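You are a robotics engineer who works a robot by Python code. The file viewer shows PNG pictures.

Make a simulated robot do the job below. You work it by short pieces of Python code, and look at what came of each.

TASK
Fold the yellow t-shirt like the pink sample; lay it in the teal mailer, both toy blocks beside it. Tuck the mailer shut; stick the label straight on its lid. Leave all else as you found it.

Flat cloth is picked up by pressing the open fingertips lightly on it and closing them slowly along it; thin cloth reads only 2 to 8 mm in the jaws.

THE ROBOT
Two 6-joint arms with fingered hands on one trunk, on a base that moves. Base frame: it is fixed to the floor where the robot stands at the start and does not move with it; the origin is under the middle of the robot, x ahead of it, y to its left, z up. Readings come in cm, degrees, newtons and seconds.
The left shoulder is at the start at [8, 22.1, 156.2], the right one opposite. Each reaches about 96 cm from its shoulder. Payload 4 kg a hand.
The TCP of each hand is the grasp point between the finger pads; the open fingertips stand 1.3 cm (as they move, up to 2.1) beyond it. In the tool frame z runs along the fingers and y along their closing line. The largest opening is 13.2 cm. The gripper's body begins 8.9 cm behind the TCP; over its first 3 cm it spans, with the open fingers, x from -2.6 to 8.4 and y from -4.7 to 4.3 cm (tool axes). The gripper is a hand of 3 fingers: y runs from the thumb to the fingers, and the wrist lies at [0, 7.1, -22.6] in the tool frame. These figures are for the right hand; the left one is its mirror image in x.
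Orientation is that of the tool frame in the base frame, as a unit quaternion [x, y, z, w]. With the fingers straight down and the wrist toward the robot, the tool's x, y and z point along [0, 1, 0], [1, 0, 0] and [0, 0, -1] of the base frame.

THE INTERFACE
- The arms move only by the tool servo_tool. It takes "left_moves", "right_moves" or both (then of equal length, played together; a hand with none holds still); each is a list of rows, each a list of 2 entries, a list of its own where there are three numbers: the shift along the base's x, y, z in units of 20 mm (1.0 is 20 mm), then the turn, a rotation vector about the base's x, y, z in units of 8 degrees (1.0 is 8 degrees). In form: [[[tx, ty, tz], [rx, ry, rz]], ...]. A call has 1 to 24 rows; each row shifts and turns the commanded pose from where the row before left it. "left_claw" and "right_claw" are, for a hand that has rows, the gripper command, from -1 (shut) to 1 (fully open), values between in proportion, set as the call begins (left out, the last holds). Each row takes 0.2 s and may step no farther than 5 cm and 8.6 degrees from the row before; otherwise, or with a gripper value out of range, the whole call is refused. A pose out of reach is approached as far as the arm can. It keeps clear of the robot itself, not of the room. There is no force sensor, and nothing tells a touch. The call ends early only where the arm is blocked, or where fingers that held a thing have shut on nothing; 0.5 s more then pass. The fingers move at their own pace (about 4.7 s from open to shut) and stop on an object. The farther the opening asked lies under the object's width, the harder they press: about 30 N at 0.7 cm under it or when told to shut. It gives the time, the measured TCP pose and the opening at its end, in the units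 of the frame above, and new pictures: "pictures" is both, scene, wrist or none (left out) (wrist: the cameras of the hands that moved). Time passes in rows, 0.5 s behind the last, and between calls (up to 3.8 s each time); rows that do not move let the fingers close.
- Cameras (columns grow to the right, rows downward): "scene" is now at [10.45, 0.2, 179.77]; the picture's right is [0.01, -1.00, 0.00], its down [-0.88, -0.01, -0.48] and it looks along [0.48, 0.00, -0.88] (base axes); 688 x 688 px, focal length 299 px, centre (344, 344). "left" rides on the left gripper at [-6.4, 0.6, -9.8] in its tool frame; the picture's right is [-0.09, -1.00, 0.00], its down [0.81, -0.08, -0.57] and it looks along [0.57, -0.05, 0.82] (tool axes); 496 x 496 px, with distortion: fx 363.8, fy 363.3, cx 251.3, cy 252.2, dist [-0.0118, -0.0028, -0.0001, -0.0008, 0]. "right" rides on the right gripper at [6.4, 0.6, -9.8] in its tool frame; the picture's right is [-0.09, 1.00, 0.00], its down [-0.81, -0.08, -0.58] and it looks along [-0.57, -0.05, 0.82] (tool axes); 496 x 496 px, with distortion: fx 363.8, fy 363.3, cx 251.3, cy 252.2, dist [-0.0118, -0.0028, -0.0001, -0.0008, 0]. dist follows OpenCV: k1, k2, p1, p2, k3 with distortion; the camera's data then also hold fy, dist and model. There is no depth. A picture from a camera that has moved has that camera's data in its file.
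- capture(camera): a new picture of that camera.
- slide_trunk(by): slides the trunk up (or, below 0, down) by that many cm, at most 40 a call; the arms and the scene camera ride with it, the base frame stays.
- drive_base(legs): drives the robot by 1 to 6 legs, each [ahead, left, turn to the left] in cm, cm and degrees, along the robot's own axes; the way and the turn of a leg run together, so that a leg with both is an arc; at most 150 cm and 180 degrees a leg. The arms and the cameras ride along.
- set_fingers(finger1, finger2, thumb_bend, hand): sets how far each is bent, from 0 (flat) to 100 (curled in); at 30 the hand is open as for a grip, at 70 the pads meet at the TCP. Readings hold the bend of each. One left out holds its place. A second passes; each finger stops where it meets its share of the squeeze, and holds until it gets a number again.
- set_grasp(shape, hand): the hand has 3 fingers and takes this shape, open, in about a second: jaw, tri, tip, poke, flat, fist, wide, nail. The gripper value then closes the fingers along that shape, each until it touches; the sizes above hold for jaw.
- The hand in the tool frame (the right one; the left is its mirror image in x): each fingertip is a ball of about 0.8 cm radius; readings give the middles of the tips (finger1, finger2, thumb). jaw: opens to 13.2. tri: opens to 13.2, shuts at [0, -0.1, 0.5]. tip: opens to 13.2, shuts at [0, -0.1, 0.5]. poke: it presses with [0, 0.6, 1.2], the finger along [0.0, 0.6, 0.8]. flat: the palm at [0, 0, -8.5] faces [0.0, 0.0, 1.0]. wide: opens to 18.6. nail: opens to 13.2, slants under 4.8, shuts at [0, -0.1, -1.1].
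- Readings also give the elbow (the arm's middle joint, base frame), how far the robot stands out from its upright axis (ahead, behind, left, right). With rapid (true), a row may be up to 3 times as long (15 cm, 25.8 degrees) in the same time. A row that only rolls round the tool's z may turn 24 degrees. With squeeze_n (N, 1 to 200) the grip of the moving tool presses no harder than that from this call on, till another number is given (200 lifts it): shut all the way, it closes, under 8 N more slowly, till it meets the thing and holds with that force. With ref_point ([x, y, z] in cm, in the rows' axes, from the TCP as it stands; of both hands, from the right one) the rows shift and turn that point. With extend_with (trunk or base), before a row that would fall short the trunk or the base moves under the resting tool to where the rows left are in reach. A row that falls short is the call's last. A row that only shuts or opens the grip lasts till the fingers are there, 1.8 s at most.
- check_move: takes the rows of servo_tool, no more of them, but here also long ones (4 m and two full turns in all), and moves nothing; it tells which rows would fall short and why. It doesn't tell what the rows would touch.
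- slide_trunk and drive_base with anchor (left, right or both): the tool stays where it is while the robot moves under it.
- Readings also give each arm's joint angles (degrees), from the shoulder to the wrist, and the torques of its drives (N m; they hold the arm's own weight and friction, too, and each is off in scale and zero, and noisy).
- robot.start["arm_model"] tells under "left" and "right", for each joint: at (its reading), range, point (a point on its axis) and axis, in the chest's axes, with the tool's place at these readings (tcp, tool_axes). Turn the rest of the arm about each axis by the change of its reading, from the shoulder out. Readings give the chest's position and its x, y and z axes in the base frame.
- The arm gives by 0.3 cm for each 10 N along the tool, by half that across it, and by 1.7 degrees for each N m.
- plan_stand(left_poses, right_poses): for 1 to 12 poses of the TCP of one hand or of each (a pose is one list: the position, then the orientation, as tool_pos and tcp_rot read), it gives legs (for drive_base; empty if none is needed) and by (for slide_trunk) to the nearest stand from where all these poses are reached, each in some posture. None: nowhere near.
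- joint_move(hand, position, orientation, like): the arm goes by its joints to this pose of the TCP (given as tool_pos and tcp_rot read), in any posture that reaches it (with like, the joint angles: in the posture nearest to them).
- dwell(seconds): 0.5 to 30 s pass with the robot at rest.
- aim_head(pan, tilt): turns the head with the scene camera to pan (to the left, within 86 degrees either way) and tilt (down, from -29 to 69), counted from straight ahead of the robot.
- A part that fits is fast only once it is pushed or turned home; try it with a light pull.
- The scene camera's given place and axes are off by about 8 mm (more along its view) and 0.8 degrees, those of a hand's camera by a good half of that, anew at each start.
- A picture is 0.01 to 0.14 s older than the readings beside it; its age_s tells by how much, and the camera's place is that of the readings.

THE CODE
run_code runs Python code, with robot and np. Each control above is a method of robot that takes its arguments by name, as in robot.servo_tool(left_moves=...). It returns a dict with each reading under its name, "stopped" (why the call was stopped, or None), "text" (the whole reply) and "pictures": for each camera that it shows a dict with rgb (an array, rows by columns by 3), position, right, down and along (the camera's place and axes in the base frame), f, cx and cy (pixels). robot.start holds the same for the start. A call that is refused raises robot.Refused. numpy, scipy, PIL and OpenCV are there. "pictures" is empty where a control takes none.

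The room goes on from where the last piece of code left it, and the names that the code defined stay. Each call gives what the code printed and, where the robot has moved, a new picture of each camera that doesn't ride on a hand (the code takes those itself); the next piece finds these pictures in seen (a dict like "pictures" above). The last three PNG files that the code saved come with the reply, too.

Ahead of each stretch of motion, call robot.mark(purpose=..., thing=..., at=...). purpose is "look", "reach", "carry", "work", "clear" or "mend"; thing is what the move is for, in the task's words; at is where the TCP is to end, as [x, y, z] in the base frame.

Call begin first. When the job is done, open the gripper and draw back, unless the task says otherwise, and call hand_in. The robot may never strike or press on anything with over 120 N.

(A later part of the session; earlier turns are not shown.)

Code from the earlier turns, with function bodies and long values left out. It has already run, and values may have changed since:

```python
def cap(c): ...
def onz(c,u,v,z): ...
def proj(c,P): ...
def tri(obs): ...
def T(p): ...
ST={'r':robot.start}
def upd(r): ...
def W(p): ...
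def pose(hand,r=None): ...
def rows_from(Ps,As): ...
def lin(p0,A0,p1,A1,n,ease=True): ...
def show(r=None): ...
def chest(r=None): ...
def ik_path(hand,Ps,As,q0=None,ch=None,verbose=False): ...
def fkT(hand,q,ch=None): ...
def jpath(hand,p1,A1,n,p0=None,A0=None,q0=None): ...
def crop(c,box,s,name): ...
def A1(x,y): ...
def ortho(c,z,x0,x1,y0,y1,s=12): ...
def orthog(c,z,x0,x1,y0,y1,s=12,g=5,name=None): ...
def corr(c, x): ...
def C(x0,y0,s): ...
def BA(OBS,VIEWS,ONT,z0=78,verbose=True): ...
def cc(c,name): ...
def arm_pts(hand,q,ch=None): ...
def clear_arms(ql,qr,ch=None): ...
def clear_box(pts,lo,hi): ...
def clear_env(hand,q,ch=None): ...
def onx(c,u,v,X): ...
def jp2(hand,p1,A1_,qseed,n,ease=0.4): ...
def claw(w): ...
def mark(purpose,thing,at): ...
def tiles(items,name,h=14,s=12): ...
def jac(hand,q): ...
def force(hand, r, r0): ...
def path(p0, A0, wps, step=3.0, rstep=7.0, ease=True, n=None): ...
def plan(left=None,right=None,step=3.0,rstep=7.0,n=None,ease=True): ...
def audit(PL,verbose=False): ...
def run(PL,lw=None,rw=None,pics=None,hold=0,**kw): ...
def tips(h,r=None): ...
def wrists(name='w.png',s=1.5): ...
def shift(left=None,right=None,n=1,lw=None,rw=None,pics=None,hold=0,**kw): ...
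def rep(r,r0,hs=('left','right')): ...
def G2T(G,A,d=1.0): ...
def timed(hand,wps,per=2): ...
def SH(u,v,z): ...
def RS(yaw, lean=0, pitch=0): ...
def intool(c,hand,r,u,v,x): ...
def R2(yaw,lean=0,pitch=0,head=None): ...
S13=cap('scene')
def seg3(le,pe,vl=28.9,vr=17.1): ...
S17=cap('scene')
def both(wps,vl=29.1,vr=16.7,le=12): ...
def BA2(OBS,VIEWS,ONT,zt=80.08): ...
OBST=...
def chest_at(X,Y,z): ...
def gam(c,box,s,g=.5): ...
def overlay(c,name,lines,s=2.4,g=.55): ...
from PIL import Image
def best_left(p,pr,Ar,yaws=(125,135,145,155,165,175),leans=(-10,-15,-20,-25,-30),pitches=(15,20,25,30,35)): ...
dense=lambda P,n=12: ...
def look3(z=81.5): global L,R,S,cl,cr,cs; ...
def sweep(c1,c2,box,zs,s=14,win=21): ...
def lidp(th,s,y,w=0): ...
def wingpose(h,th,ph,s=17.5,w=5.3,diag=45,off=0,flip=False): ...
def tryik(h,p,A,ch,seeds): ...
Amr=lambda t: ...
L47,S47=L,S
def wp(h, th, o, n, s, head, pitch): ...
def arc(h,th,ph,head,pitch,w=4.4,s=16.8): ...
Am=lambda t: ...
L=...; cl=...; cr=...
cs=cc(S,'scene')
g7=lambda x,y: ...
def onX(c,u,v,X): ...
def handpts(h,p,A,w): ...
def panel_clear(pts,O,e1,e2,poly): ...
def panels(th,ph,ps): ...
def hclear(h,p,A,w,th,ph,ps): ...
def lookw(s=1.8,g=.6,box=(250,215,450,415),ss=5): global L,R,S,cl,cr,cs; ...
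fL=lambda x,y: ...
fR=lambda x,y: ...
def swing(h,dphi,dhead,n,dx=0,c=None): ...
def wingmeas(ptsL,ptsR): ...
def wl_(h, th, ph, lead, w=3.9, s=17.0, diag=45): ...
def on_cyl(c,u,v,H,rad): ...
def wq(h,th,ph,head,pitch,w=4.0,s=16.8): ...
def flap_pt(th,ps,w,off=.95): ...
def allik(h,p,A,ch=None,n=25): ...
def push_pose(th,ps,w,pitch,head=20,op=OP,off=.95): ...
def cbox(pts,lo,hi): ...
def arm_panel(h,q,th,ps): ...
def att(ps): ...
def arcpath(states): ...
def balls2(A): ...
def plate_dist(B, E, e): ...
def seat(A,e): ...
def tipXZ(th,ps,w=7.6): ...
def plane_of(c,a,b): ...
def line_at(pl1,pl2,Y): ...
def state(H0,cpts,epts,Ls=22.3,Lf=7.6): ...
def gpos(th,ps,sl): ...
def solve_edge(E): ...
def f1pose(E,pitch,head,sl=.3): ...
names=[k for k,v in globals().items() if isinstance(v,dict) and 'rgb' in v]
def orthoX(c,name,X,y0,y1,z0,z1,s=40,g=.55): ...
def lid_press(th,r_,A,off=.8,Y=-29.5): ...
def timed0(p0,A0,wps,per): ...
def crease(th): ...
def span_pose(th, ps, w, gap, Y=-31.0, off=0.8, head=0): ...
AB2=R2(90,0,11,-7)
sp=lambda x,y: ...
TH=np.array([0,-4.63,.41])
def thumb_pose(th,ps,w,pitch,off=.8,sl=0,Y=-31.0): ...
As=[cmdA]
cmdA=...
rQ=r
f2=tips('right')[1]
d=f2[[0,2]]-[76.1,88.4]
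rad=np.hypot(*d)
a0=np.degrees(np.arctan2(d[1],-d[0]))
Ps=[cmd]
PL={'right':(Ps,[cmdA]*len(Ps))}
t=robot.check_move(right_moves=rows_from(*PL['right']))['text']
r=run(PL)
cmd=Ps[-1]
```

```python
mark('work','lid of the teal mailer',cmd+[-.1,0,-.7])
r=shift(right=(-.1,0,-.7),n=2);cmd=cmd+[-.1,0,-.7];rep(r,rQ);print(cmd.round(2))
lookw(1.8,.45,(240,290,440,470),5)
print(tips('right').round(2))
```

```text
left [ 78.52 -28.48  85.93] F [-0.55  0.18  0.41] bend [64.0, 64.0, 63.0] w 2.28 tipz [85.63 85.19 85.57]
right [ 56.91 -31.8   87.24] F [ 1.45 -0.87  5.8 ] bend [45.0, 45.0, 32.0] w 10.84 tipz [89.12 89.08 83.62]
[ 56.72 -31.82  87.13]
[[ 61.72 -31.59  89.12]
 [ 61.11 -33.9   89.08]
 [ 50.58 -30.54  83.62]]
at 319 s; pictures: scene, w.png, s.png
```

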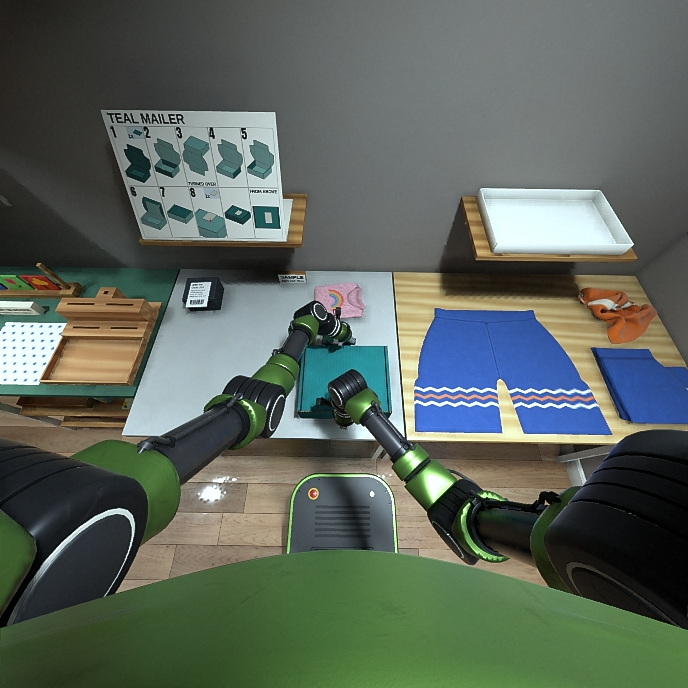

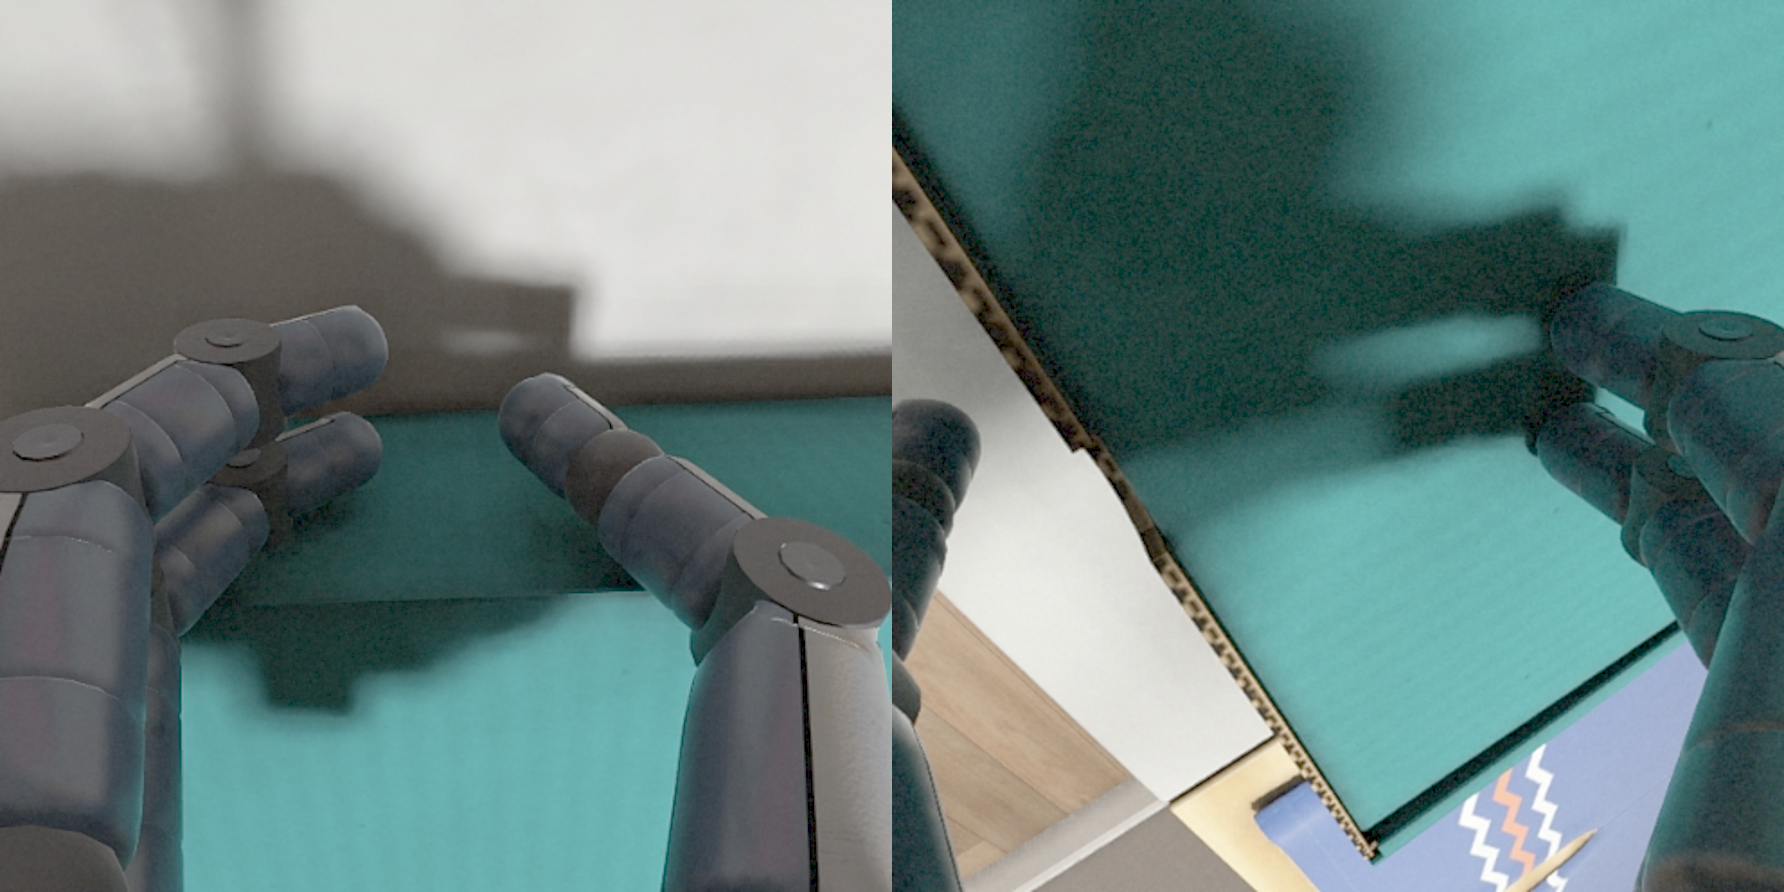

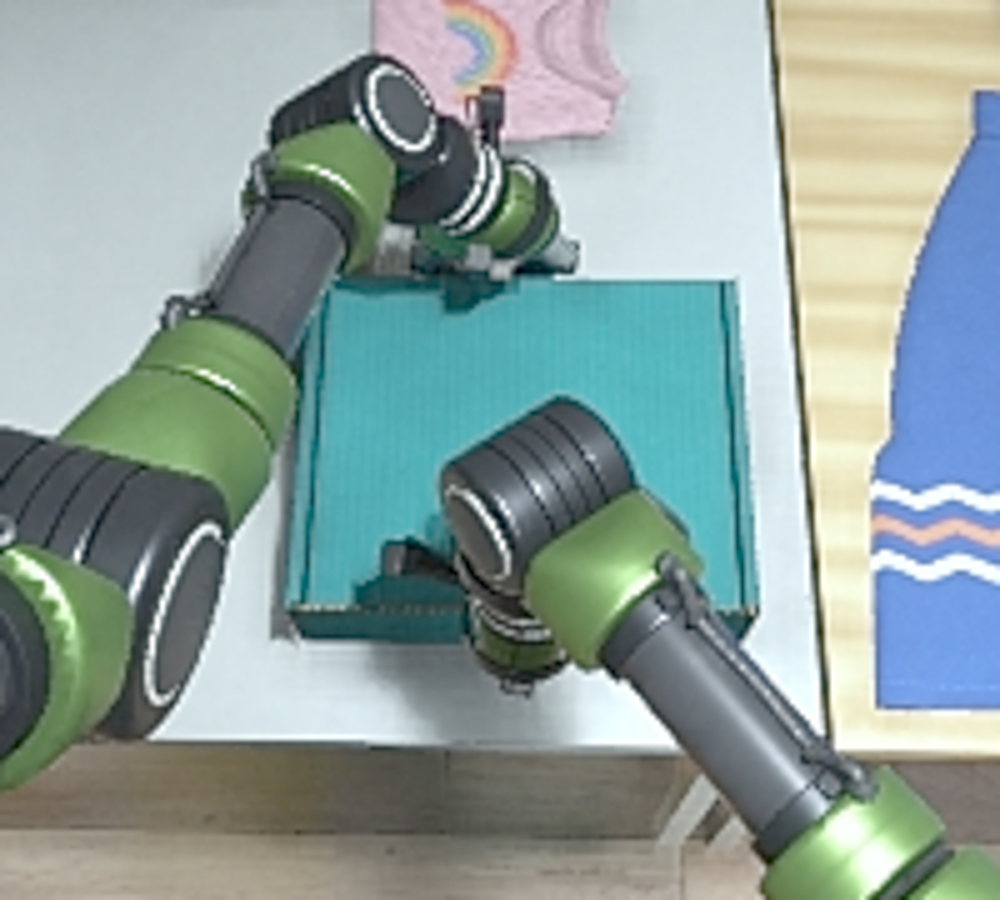

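```python
Ss=[cap('scene') for _ in range(6)]
Sm=dict(Ss[0]);Sm['rgb']=np.mean([s['rgb'] for s in Ss],axis=0).round().astype(np.uint8)
a=gam(Sm,(140,180,290,245),8,.9)
b=gam(Sm,(170,265,245,325),12,.7)
Image.fromarray(a).save('a.png');Image.fromarray(b).save('b.png')
ims=[]
for c in (S13,S17,S47):
    c2=cc(c,'scene');u,v=proj(c2,W([100,25,87.3]))[0];print(u,v)
    ims.append(gam(c,(int(u-35),int(v-35),int(u+35),int(v+35)),8,.7))
Image.fromarray(np.hstack(ims)).save('c.png')
```

```text
324.460958494784 263.77406019793585
329.86842242790385 232.73366932829686
188.32324680997507 266.592384870553
at 319 s; pictures: a.png, b.png, c.png
```

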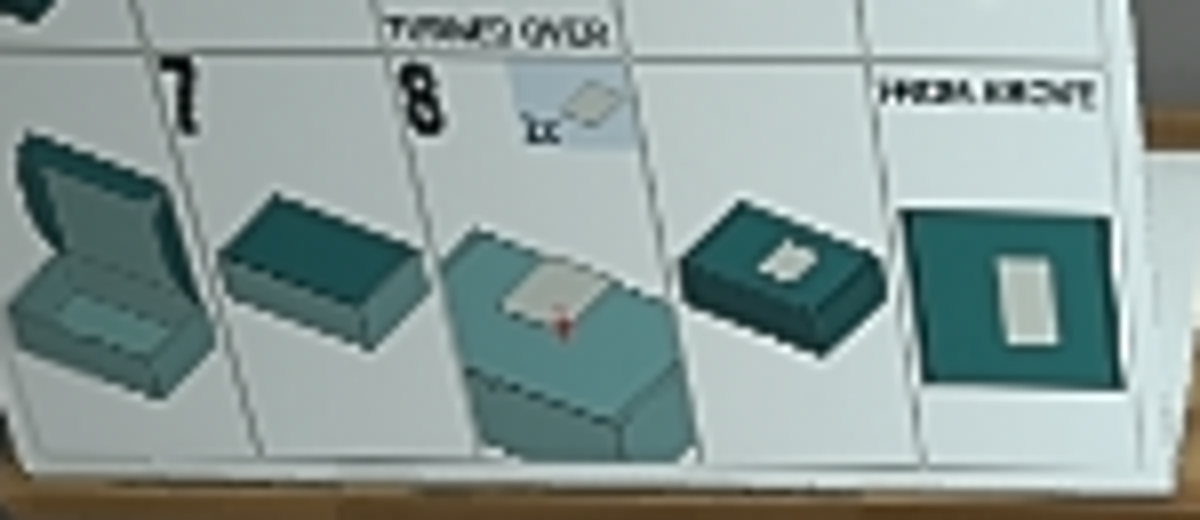

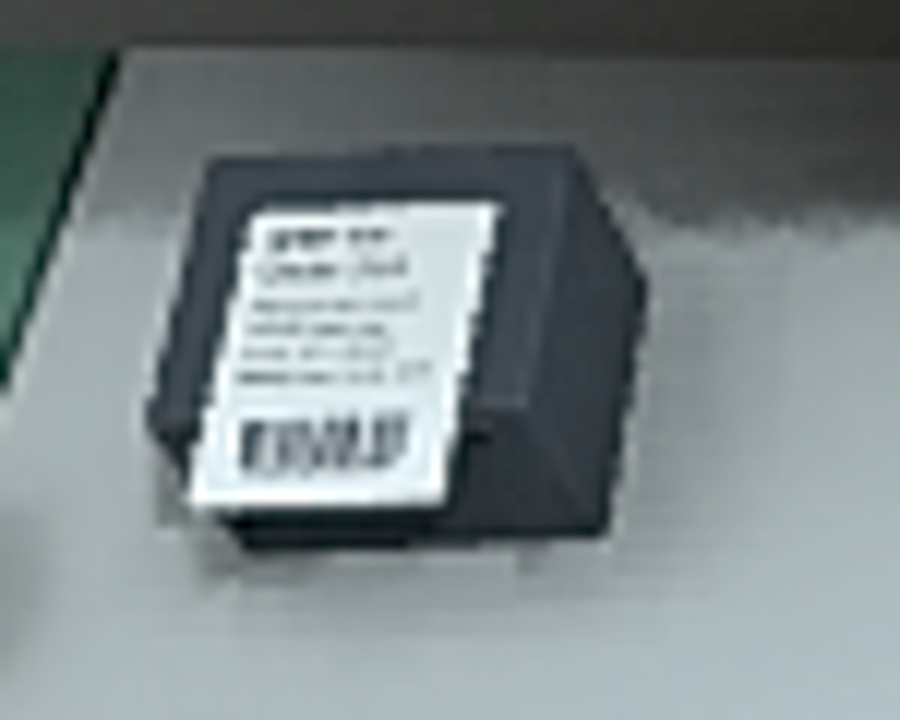

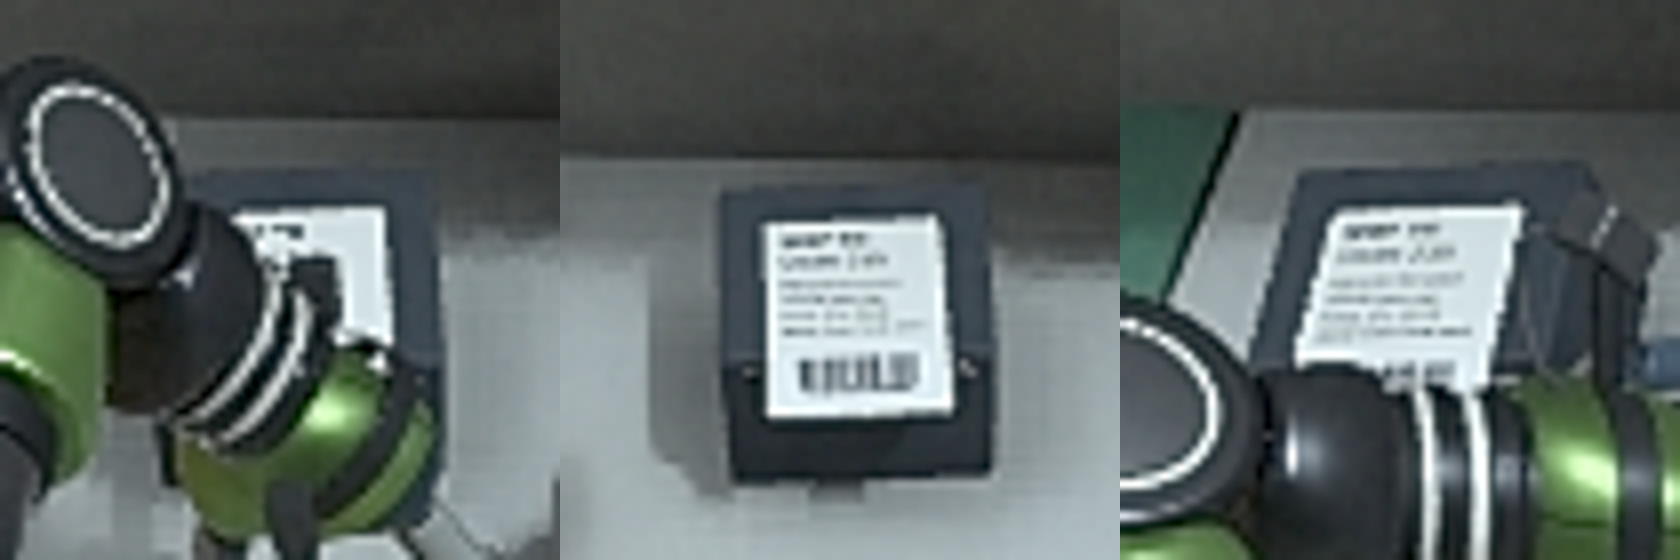

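```python
cm=cc(Sm,'scene');c17=cc(S17,'scene')
pb=lambda x,y:(170+x/12-.5,265+y/12-.5)
pc=lambda x,y:(294+(x-560)/8-.5,197+y/8-.5)
pts={'lab FL':((253,212),(762,223)),'lab FR':((502,203),(938,216)),'lab NR':((445,504),(953,414)),'lab NL':((188,507),(769,419)),
'top FL':((212,158),(718,190)),'top FR':((572,148),(982,182)),'top NR':((528,408),(1000,352)),'top NL':((146,418),(722,360)),'bot NR':((605,538),(990,476)),'bot NL':((243,550),(730,484))}
for k,(a,b) in pts.items():
    P,e=tri([(cm,*pb(*a)),(c17,*pc(*b))]);z=80.1 if k[:3]=='bot' else 87.3
    print(k,T(P).round(2),np.round(e,2),T(onz(cm,*pb(*a),z)).round(1),T(onz(c17,*pc(*b),z)).round(1))
# older wrist pictures that show the stand from low down
for k in names:
    c=globals()[k]
    if c['rgb'].shape[0]==496 and k not in ('cl','cr'):
        c2=cc(c,'left' if k[0]=='L' else 'right');P=W([93,25,87.3]);
        if (P-np.array(c2['position']))@np.array(c2['along'])>3:
            u,v=proj(c2,P)[0]
            if 10<u<486 and 10<v<486:print(k,round(u),round(v),round(np.linalg.norm(P-np.array(c2['position']))))
```

```text
lab FL [104.02  29.04  87.47] [0.04 0.04] [104.2  29.2  87.3] [104.2  29.   87.3]
lab FR [104.7   21.28  87.24] [0.02 0.02] [104.6  21.2  87.3] [104.7  21.3  87.3]
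lab NR [92.89 20.54 87.11] [0.02 0.02] [92.8 20.4 87.3] [92.7 20.5 87.3]
lab NL [92.54 28.27 87.25] [0.12 0.12] [92.6 28.3 87.3] [92.3 28.2 87.3]
top FL [106.53  31.14  87.14] [0.05 0.05] [106.4  31.1  87.3] [106.3  31.1  87.3]
top FR [106.81  19.36  87.38] [0.03 0.03] [106.9  19.4  87.3] [106.9  19.4  87.3]
top NR [96.33 18.59 87.36] [0.06 0.06] [96.4 18.7 87.3] [96.3 18.6 87.3]
top NL [95.87 30.4  87.32] [0.1 0.1] [96.  30.5 87.3] [95.7 30.4 87.3]
bot NR [96.56 18.93 79.93] [0.07 0.07] [96.5 18.9 80.1] [96.3 18.9 80.1]
bot NL [95.9  30.68 80.07] [0.1 0.1] [96.  30.7 80.1] [95.7 30.6 80.1]
L1 31 346 52
R18 50 29 33
L19 140 45 44
R19 161 58 47
L21 166 104 48
R21 167 112 52
L22 193 13 56
R22 151 28 61
R29 253 484 87
R35 130 439 83
R36 163 380 85
R37 163 380 85
R38 151 357 85
R41 290 357 94
at 319 s; pictures: none, as the robot has not moved
```

```python
ims=[]
for k in ('L19','R19','L21','R21'):
    c=globals()[k];c2=cc(c,'left' if k[0]=='L' else 'right');u,v=proj(c2,W([95,25,84.5]))[0]
    ims.append(gam(c,(int(u-70),int(v-50),int(u+70),int(v+50)),6,.5))
Image.fromarray(np.vstack([np.hstack(ims[:2]),np.hstack(ims[2:])])).save('a.png')
```

```text
at 319 s; pictures: a.png
```

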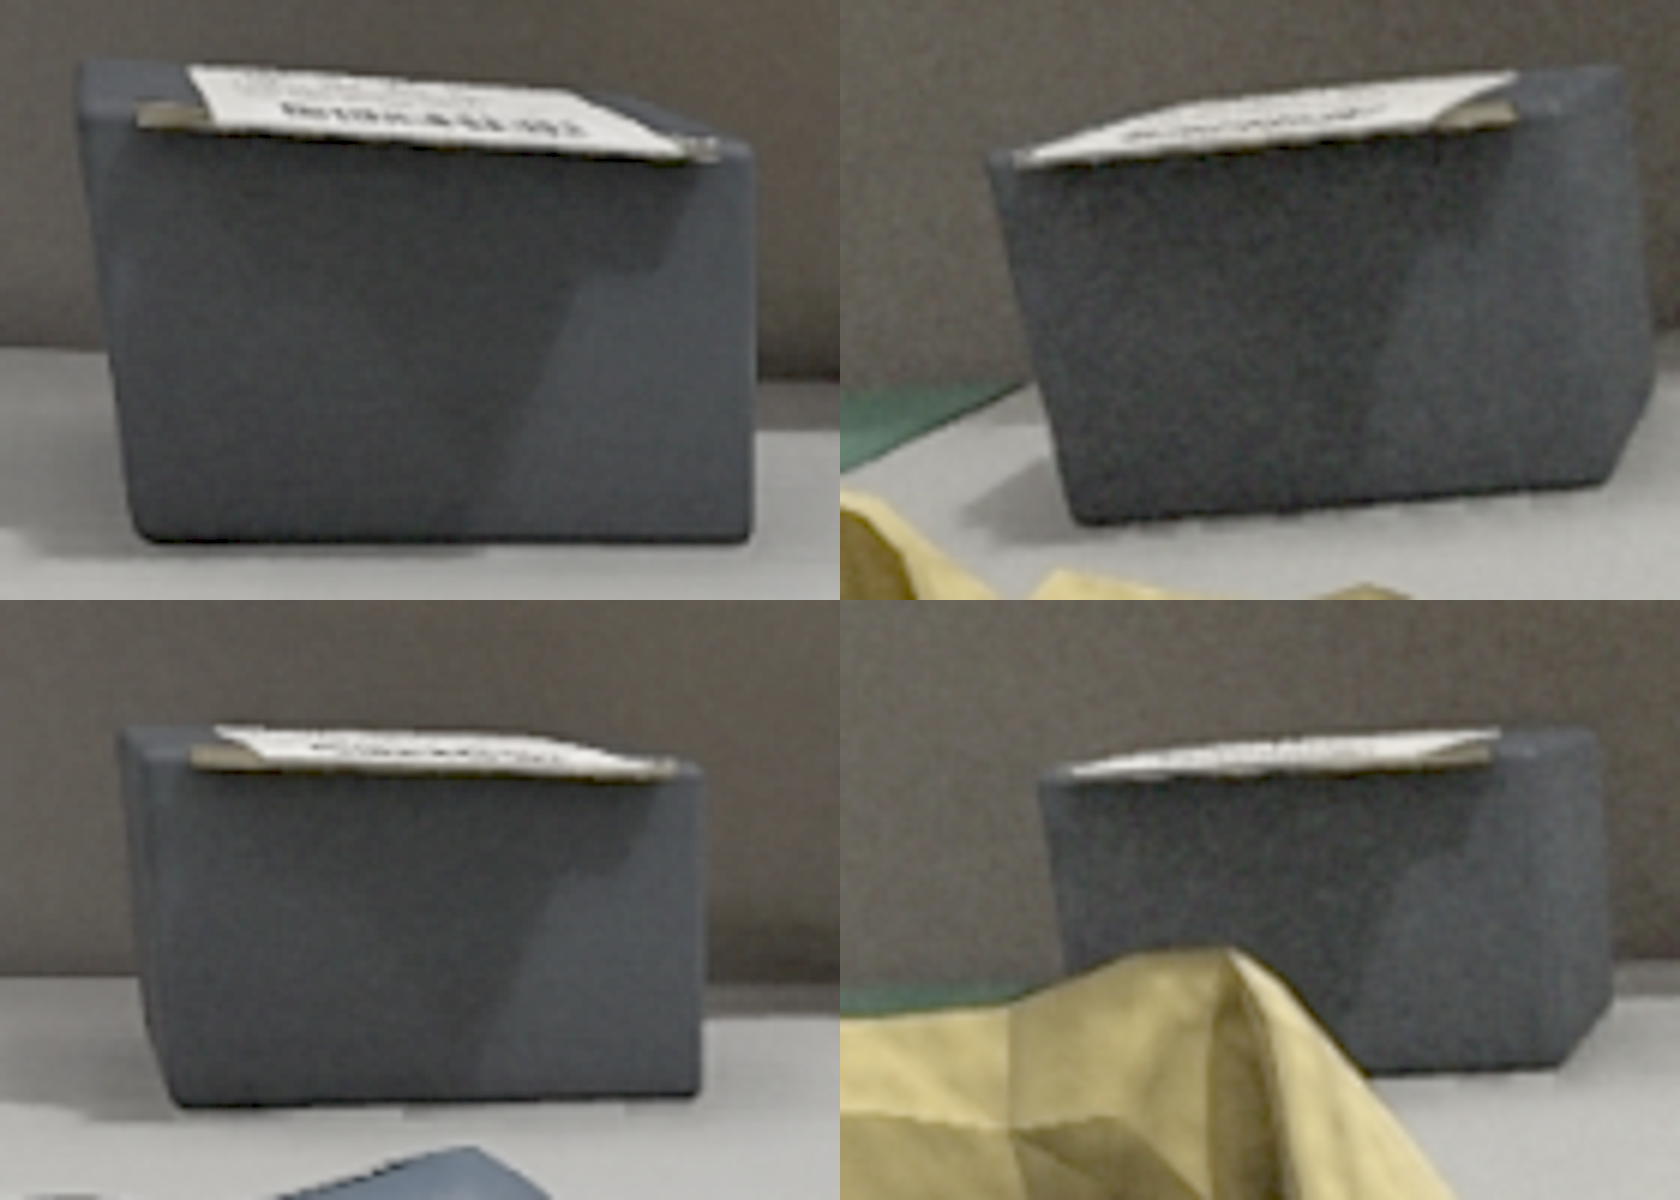

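```python
OBST.update({'stand':([95.9,18.6,80],[107,31.2,87.3]),'table':([47.5,-50,70],[118,41,80.1]),'boxall':([53.5,-45.1,80],[76.5,-15.9,88.4])})
for k in ('wallL','wallR','wallF','wallB'): OBST.pop(k,None)
hL=3.6;uL=np.array([np.cos(np.radians(hL)),np.sin(np.radians(hL)),0]);NE=np.array([92.7,24.4,87.25])
AL=R2(0,0,82,hL)
pGr=NE+1.3*uL-AL@np.array([0,0,.45])
for cz in (143,141,140,138):
    ch=chest_at(17.42,-30.24,cz);q,e=tryik('left',pGr,AL,ch,[[30,30,0,40,-20,-40,20],[30,30,0,40,60,-40,-60]]);print(cz,q.round(),round(e,2))
ch=chest_at(17.42,-30.24,140)
print('hand to table',[round((lambda P:(P[:,2]-P[:,3]).min())(handpts('left',pGr,AL,w))-80.1,1) for w in (0,2.2,3)])
for pt,tcp in ((62,(61.5,-30.6,93.6)),(52,(60.9,-30.6,92.4)),(44,(60.3,-30.6,90.7))):
    A=R2(0,0,pt,-.5);ql,e=tryik('left',tcp,A,ch,[[-40,-10,0,110,10,-80,40]])
    P=handpts('left',np.array(tcp),A,0);o=[]
    for pr,Ar in (((71,-37,104),R2(-90,0,-5,0)),((69,-30.6,90),R2(-90,0,-14,0))):
        qr,er=tryik('right',pr,Ar,ch,[[-20,10,0,90,40,-80,100]]);o.append((qr.round().tolist(),round(er,1),round(clear_arms(ql,qr,ch),1)))
    print(pt,ql.round(),round(e,2),'lid clr',cbox(P,*OBST['boxall']).min().round(1),o)
```

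```text
143 [ 34.  45.   0.  12.  47. -27. -67.] 0.11
141 [ 34.  37.   0.  32.  35. -36. -53.] 0.0
140 [ 34.  35.   0.  37.  32. -39. -50.] 0.0
138 [ 34.  33.   0.  45.  29. -44. -46.] 0.0
hand to table [np.float64(2.9), np.float64(2.2), np.float64(1.9)]
62 [-49. -12.   0. 122. -16. -94.  45.] 0.0 lid clr 2.5 [([-10.0, 24.0, 0.0, 105.0, 46.0, -115.0, 128.0], np.float64(1.0), np.float64(6.9)), ([-17.0, 21.0, 0.0, 84.0, 43.0, -101.0, 122.0], np.float64(0.0), np.float64(4.3))]
52 [ -46.   -9.    0.  121.   -9. -104.   43.] 0.0 lid clr 1.8 [([-10.0, 24.0, 0.0, 105.0, 46.0, -115.0, 128.0], np.float64(1.0), np.float64(6.7)), ([-17.0, 21.0, 0.0, 84.0, 43.0, -101.0, 122.0], np.float64(0.0), np.float64(4.1))]
44 [ -43.   -6.    0.  119.   -3. -109.   42.] 0.0 lid clr 0.5 [([-10.0, 24.0, 0.0, 105.0, 46.0, -115.0, 128.0], np.float64(1.0), np.float64(6.3)), ([-17.0, 21.0, 0.0, 84.0, 43.0, -101.0, 122.0], np.float64(0.0), np.float64(3.6))]
at 319 s; pictures: none, as the robot has not moved
```

```python
pPre=pGr-5.5*uL+[0,0,.3]
APk=R2(-90,0,8,0);pPk=np.array([70.5,-37,103])
wl=[((79.4,-28.2,91.5),AB2),((81,-14,99.5),R2(62,0,34,-3)),((85,8,102.5),R2(25,0,62,1)),(pPre+[0,0,15],AL)]
PLl=timed('left',wl,[3,5,6,6])
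p0,A0=pose('right')
wr=[(cmd+[0,0,5.5],cmdA),((60,-34,99),R2(-35,0,20,-7)),(pPk,APk)]
PLr=timed0(cmd,cmdA,wr,[3,7,10])
PL={'left':PLl,'right':PLr}
Q=audit(PL)
print(Q['left'][::4].round());print(Q['right'][::4].round())
print([round(cbox(handpts('right',p,A,max(4.2,10.8-.56*i)),*OBST['boxall']).min(),1) for i,(p,A) in enumerate(zip(*PLr))])
print(tryik('right',pPk,APk,ch,[Q['right'][-1]]))
t=robot.check_move(left_moves=rows_from(*PL['left']),right_moves=rows_from(*PL['right']))['text'];print(t[:200])
```

```text
left n 20 ikerr 0.0 qend [ 37.  23.   0.  57.  30. -48. -47.] maxdq 10.0 env {'shelf': 9.9, 'stand': 15.4, 'table': 4.0, 'boxall': 0.2}
right n 20 ikerr 0.0 qend [-11.   8.   0. 100.  38. -91. 105.] maxdq 4.0 env {'shelf': 25.2, 'stand': 58.5, 'table': 5.2, 'boxall': -1.8}
arms 5.0
[[-14.  26.   0.  43.  45. -62.  75.]
 [-13.  21.   0.  65.  39. -74.  79.]
 [  1.  12.   0.  86.  35. -88.  49.]
 [ 16.  11.   0.  88.  26. -86.  12.]
 [ 29.  15.   0.  76.  23. -70. -20.]
 [ 37.  23.   0.  57.  30. -48. -47.]]
[[ -38.   -4.    0.   89.   10.  -93.   50.]
 [ -37.   -6.    0.  101.   13. -103.   54.]
 [ -29.   -5.    0.  107.   22. -104.   64.]
 [ -22.   -3.    0.  109.   30. -102.   77.]
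 [ -16.    2.    0.  106.   35.  -98.   91.]
 [ -11.    8.    0.  100.   38.  -91.  105.]]
[np.float64(0.3), np.float64(1.0), np.float64(0.7), np.float64(1.2), np.float64(2.2), np.float64(3.4), np.float64(4.6), np.float64(5.8), np.float64(6.8), np.float64(7.7), np.float64(8.5), np.float64(9.2), np.float64(9.9), np.float64(10.5), np.float64(11.1), np.float64(11.6), np.float64(12.1), np.float64(12.5), np.float64(12.9), np.float64(13.0), np.float64(13.1)]
(array([ -11.37,   17.01,    0.  ,  115.  ,   40.35, -109.76,  120.03]), np.float64(2.97251002101894e-10))
every row is in reach
left fingertips at the last pose, as now bent (base frame): [[70.3, 58.9, 104.3], [69.2, 61.0, 104.4], [69.2, 59.7, 100.4]]
right fingertips at the last pose, as now bent (base f
at 319 s; pictures: scene
```

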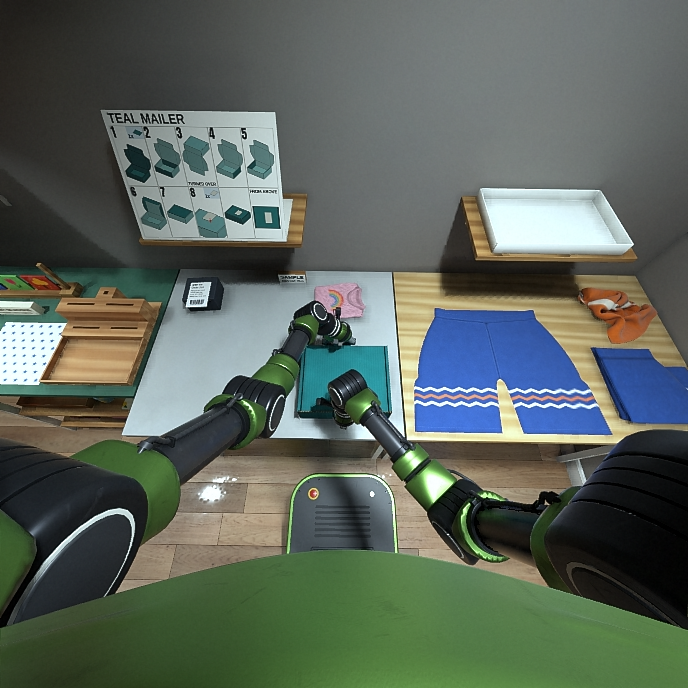

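```python
wr=[(cmd+[-.3,0,6],cmdA),((60,-34,99),R2(-35,0,20,-7)),(pPk,APk)]
PL['right']=timed0(cmd,cmdA,wr,[3,7,10])
t=robot.check_move(left_moves=rows_from(*PL['left']),right_moves=rows_from(*PL['right']))['text'];print(t[:60])
if t.startswith('every row'):
    mark('reach','label',pPre+[0,0,15])
    r=run(PL,lw=2.6,rw=4.2);show()
    lookw(1.8,.6,(240,290,440,470),5)
```

```text
every row is in reach
left fingertips at the last pose, as n
t 324.4 base [ 17.42 -30.24] 25.2 chest z 155.18
left [ 88.06  24.09 102.51] z [ 0.99  0.06 -0.14] y [0.14 0.01 0.99] w 2.64 q [37.2, 22.2, 0.0, 58.9, 29.5, -47.9, -46.8]
right [ 70.61 -37.02 102.97] z [ 0.13  0.   -0.99] y [ 0.01 -1.    0.  ] w 4.16 q [-11.0, 7.5, 0.0, 100.4, 37.9, -91.3, 104.3]
at 324 s; pictures: scene, w.png, s.png
```

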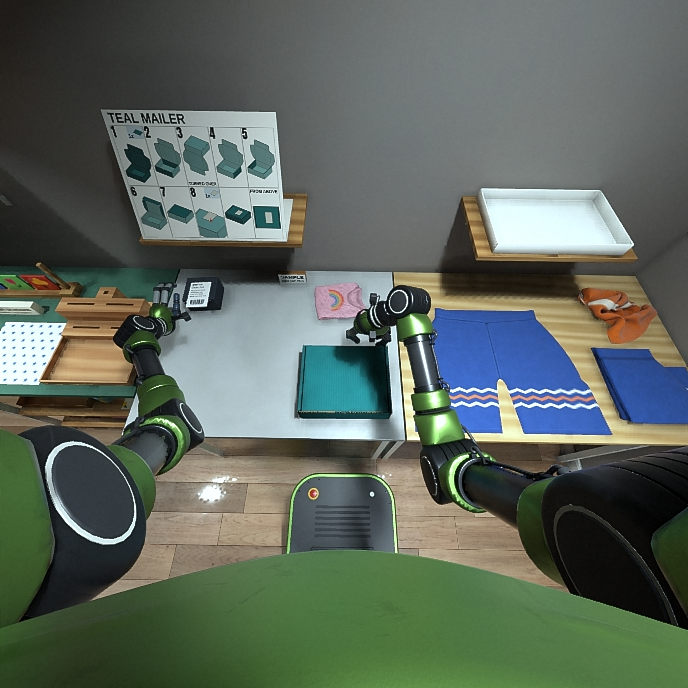

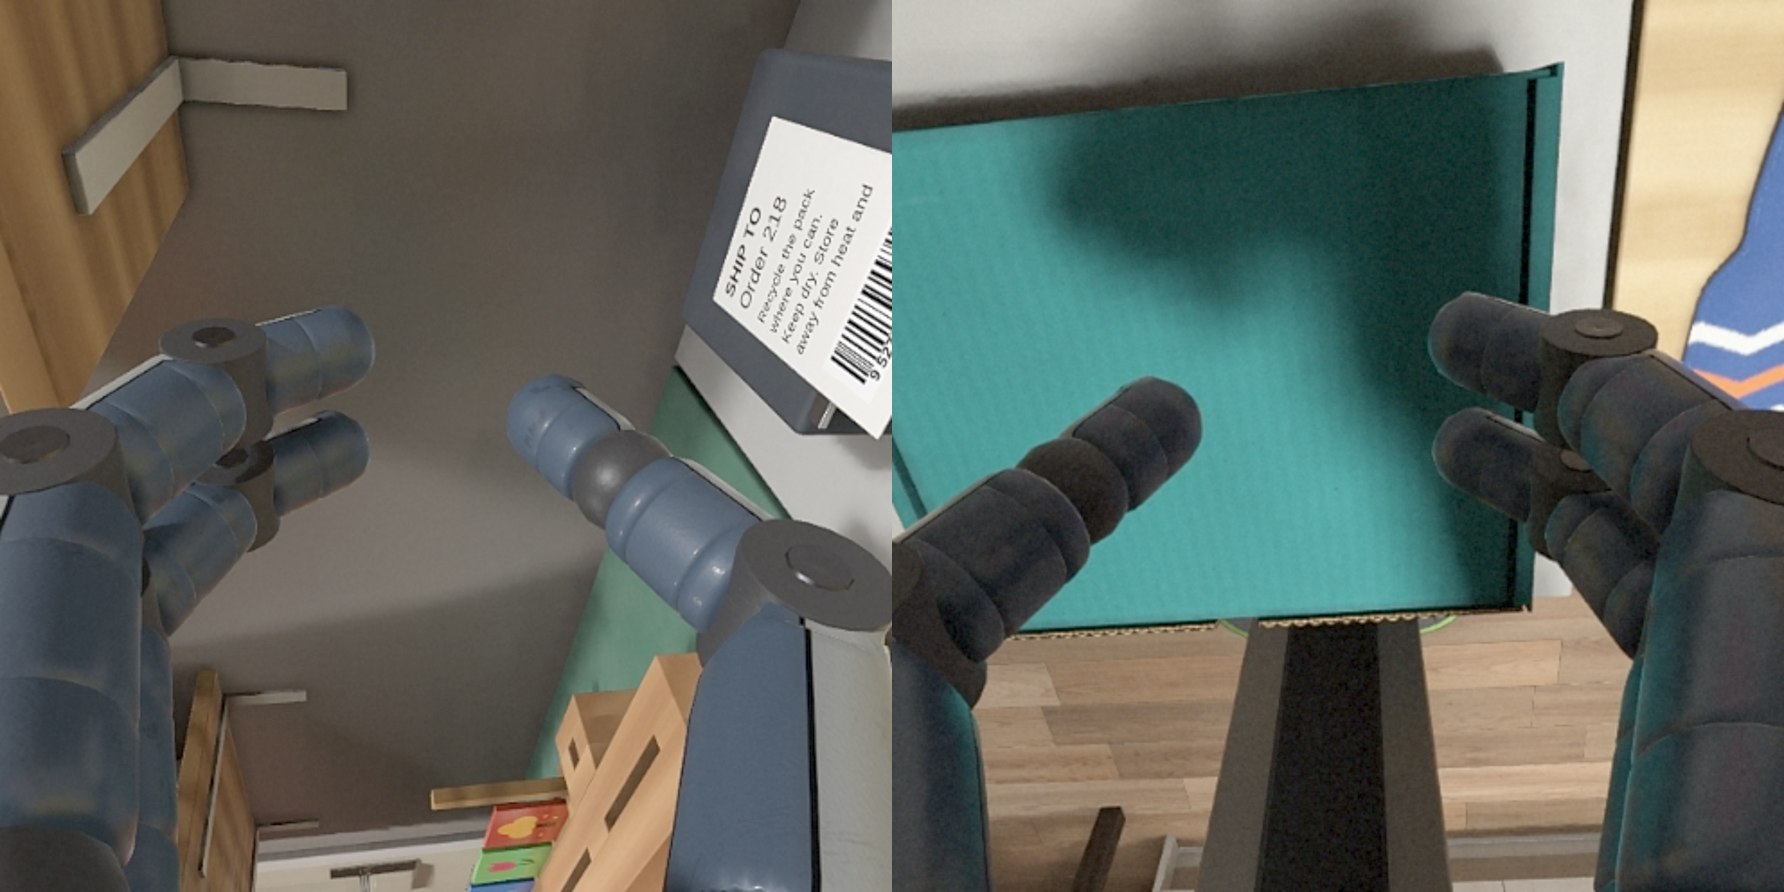

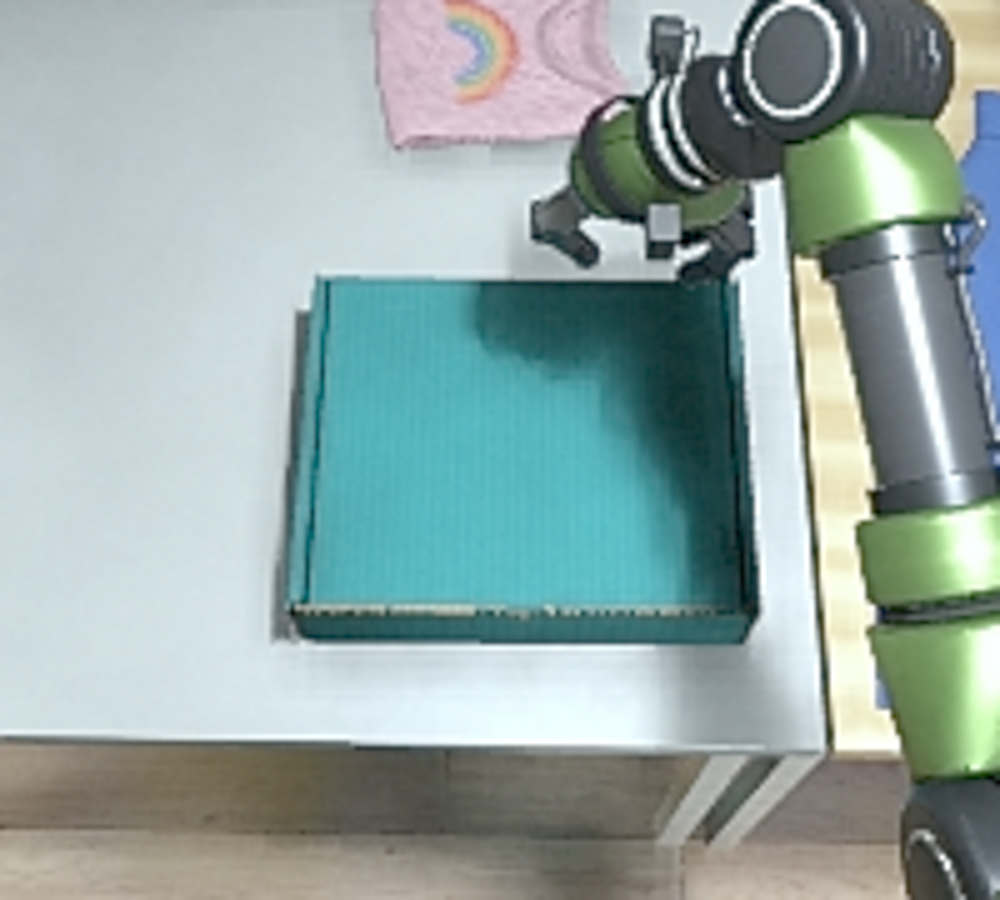

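```python
cl_hi=cl;L_hi=L
print('label from left cam',[T(onz(cl,*fL(x,y),87.3)).round(2) for x,y in [(773,116),(713,299),(879,438)]])
print('box right cam',{k:T(onz(cr,*fR(x,y),88.3)).round(2).tolist() for k,(x,y) in dict(BR=(1563,62),B1=(900,130),B2=(1500,75),FR=(1531,611),F1=(1020,634),F2=(1450,614),lidR1=(1528,82),lidR2=(1514,420),lidL=(912,500),notchL=(1215,628),notchR=(1260,626)).items()})
print('box scene',{k:T(onz(cs,*sp(x,y),88.3)).round(2).tolist() for k,(x,y) in dict(BL=(316,275),BR=(739,280),FL=(287,609),FR=(760,615)).items()})
mark('reach','label',pPre)
r=upd(robot.slide_trunk(by=-15,anchor='right'));show()
lookw(1.8,.6,(130,215,280,345),6)
```

```text
label from left cam [array([105.15,  21.18,  87.3 ]), array([104.63,  28.96,  87.3 ]), array([92.88, 28.14, 87.3 ])]
box right cam {'BR': [76.58, -45.07, 88.3], 'B1': [76.58, -22.28, 88.3], 'B2': [76.38, -43.01, 88.3], 'FR': [53.41, -44.91, 88.3], 'F1': [53.83, -19.33, 88.3], 'F2': [53.53, -40.97, 88.3], 'lidR1': [76.09, -43.94, 88.3], 'lidR2': [63.73, -43.79, 88.3], 'lidL': [61.95, -16.88, 88.3], 'notchL': [53.51, -29.29, 88.3], 'notchR': [53.47, -31.56, 88.3]}
box scene {'BL': [76.52, -16.24, 88.3], 'BR': [76.3, -45.04, 88.3], 'FL': [53.49, -16.08, 88.3], 'FR': [53.27, -44.85, 88.3]}
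t 327.3 base [ 17.42 -30.24] 25.2 chest z 140.26
left [88.   24.07 87.56] z [ 0.99  0.06 -0.14] y [0.14 0.01 0.99] w 2.64 q [37.2, 22.2, 0.0, 58.9, 29.5, -48.0, -46.9]
right [ 70.66 -37.03 103.06] z [ 0.13  0.   -0.99] y [ 0.01 -1.    0.  ] w 4.16 q [-11.0, 16.7, 0.0, 115.3, 40.8, -110.0, 119.7]
at 327 s; pictures: scene, w.png, s.png
```

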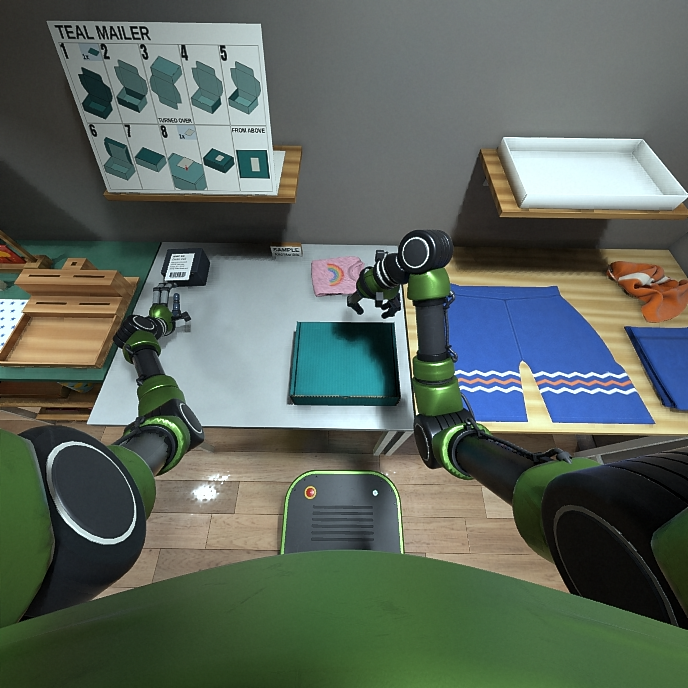

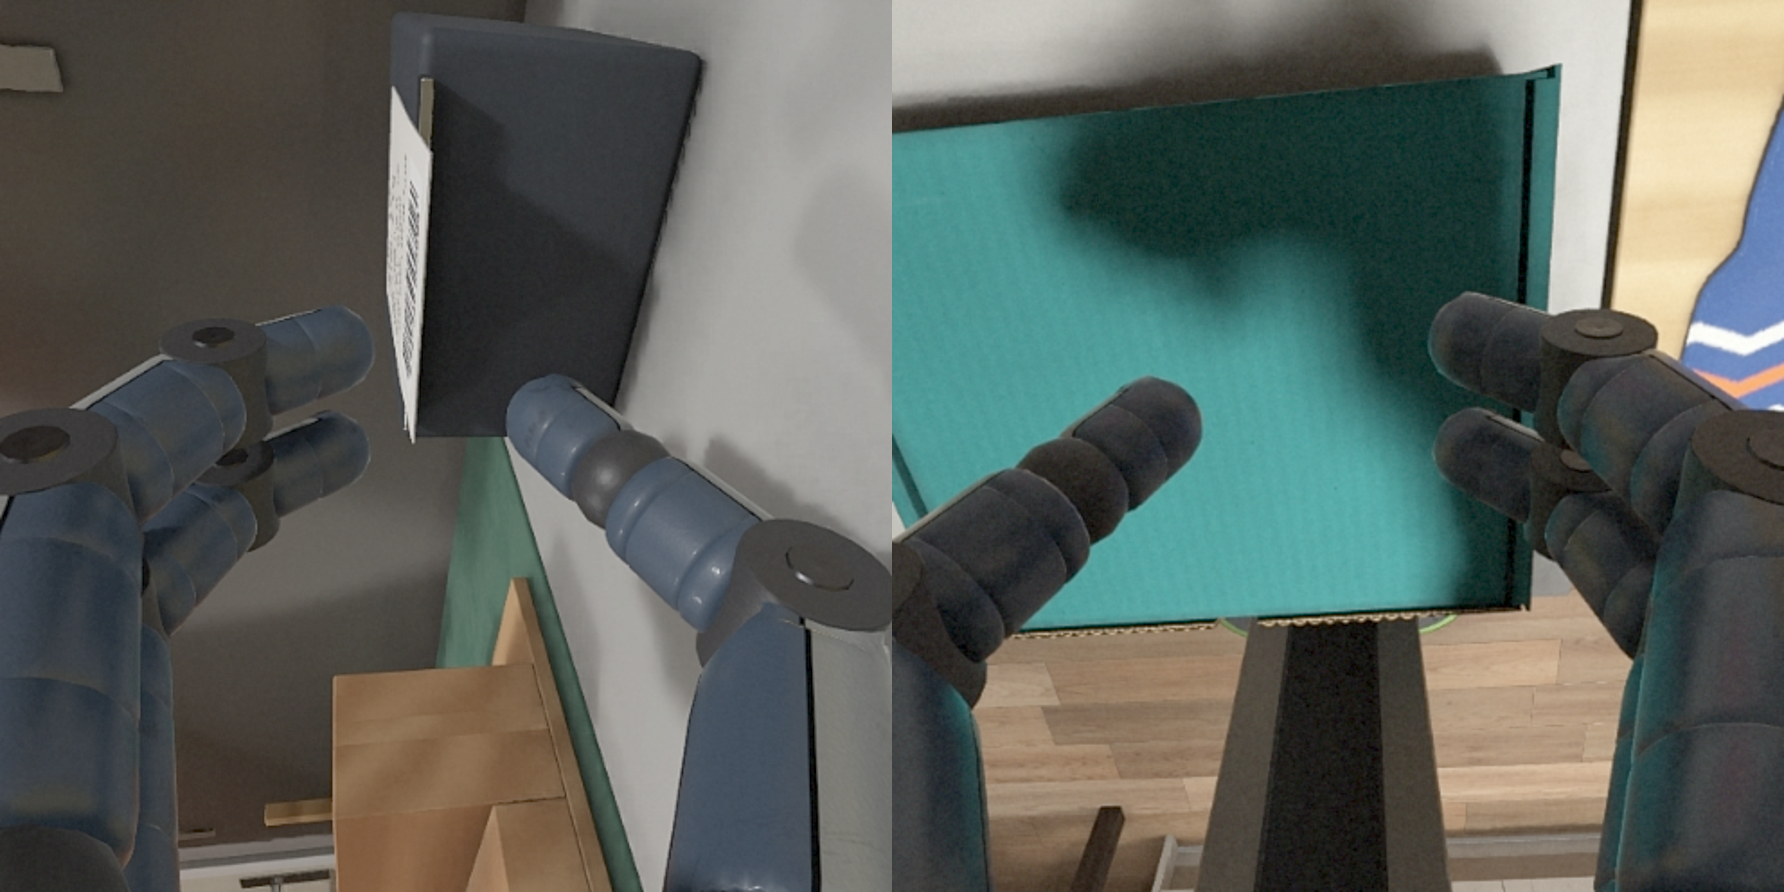

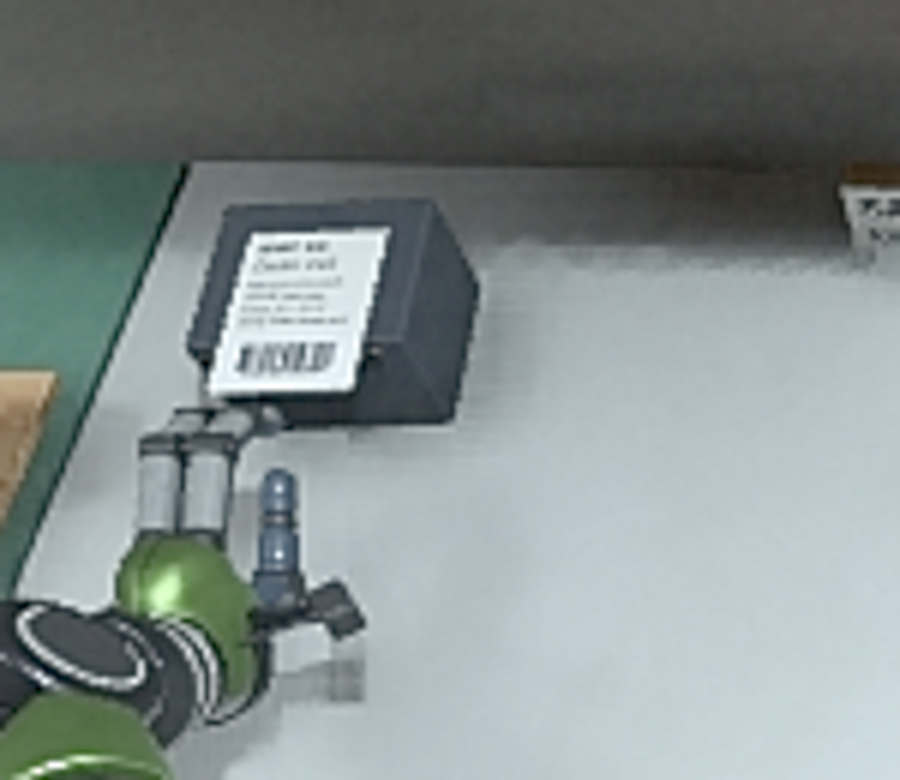

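```python
sp=lambda x,y:(130+x/6-.5,215+y/6-.5)
for k,a,b in [('FR',(773,116),(392,86)),('FL',(713,299),(386,290)),('NL',(879,438),(414,443))]:
    P,e=tri([(cl_hi,*fL(*a)),(cl,*fL(*b))]);print(k,T(P).round(2),np.round(e,2))
for k,a,b in [('NR',(354,390),(431,153)),('NL',(207,394),(414,443)),('FR',(390,228),(392,86)),('FL',(251,233),(386,290))]:
    P,e=tri([(cs,*sp(*a)),(cl,*fL(*b))]);print('scene',k,T(P).round(2),np.round(e,2))
P,e=tri([(cs,*sp(380,352)),(cl,*fL(426,78))]);print('bar right end',T(P).round(2),e)
print(T(onz(cl_hi,*fL(820,425),87.0)).round(2),tips('left').round(2))
Image.fromarray(gam(L,(180,0,300,270),5,.6)).save('z.png')
```

```text
FR [104.45  21.14  87.74] [0.07 0.07]
FL [103.97  28.73  87.71] [0.07 0.07]
NL [92.59 27.99 87.6 ] [0.06 0.06]
scene NR [92.56 20.26 87.67] [0.11 0.11]
scene NL [92.28 27.93 87.63] [0.08 0.08]
scene FR [104.38  21.12  87.7 ] [0.09 0.09]
scene FL [103.9   28.79  87.72] [0.02 0.02]
bar right end [95.25 19.42 87.61] [0.0010334454464279977, 0.0010334454464407204]
[95.6  29.64 87.  ] [[88.83 22.92 89.6 ]
 [88.65 25.33 89.56]
 [88.06 24.11 85.3 ]]
at 327 s; pictures: z.png
```

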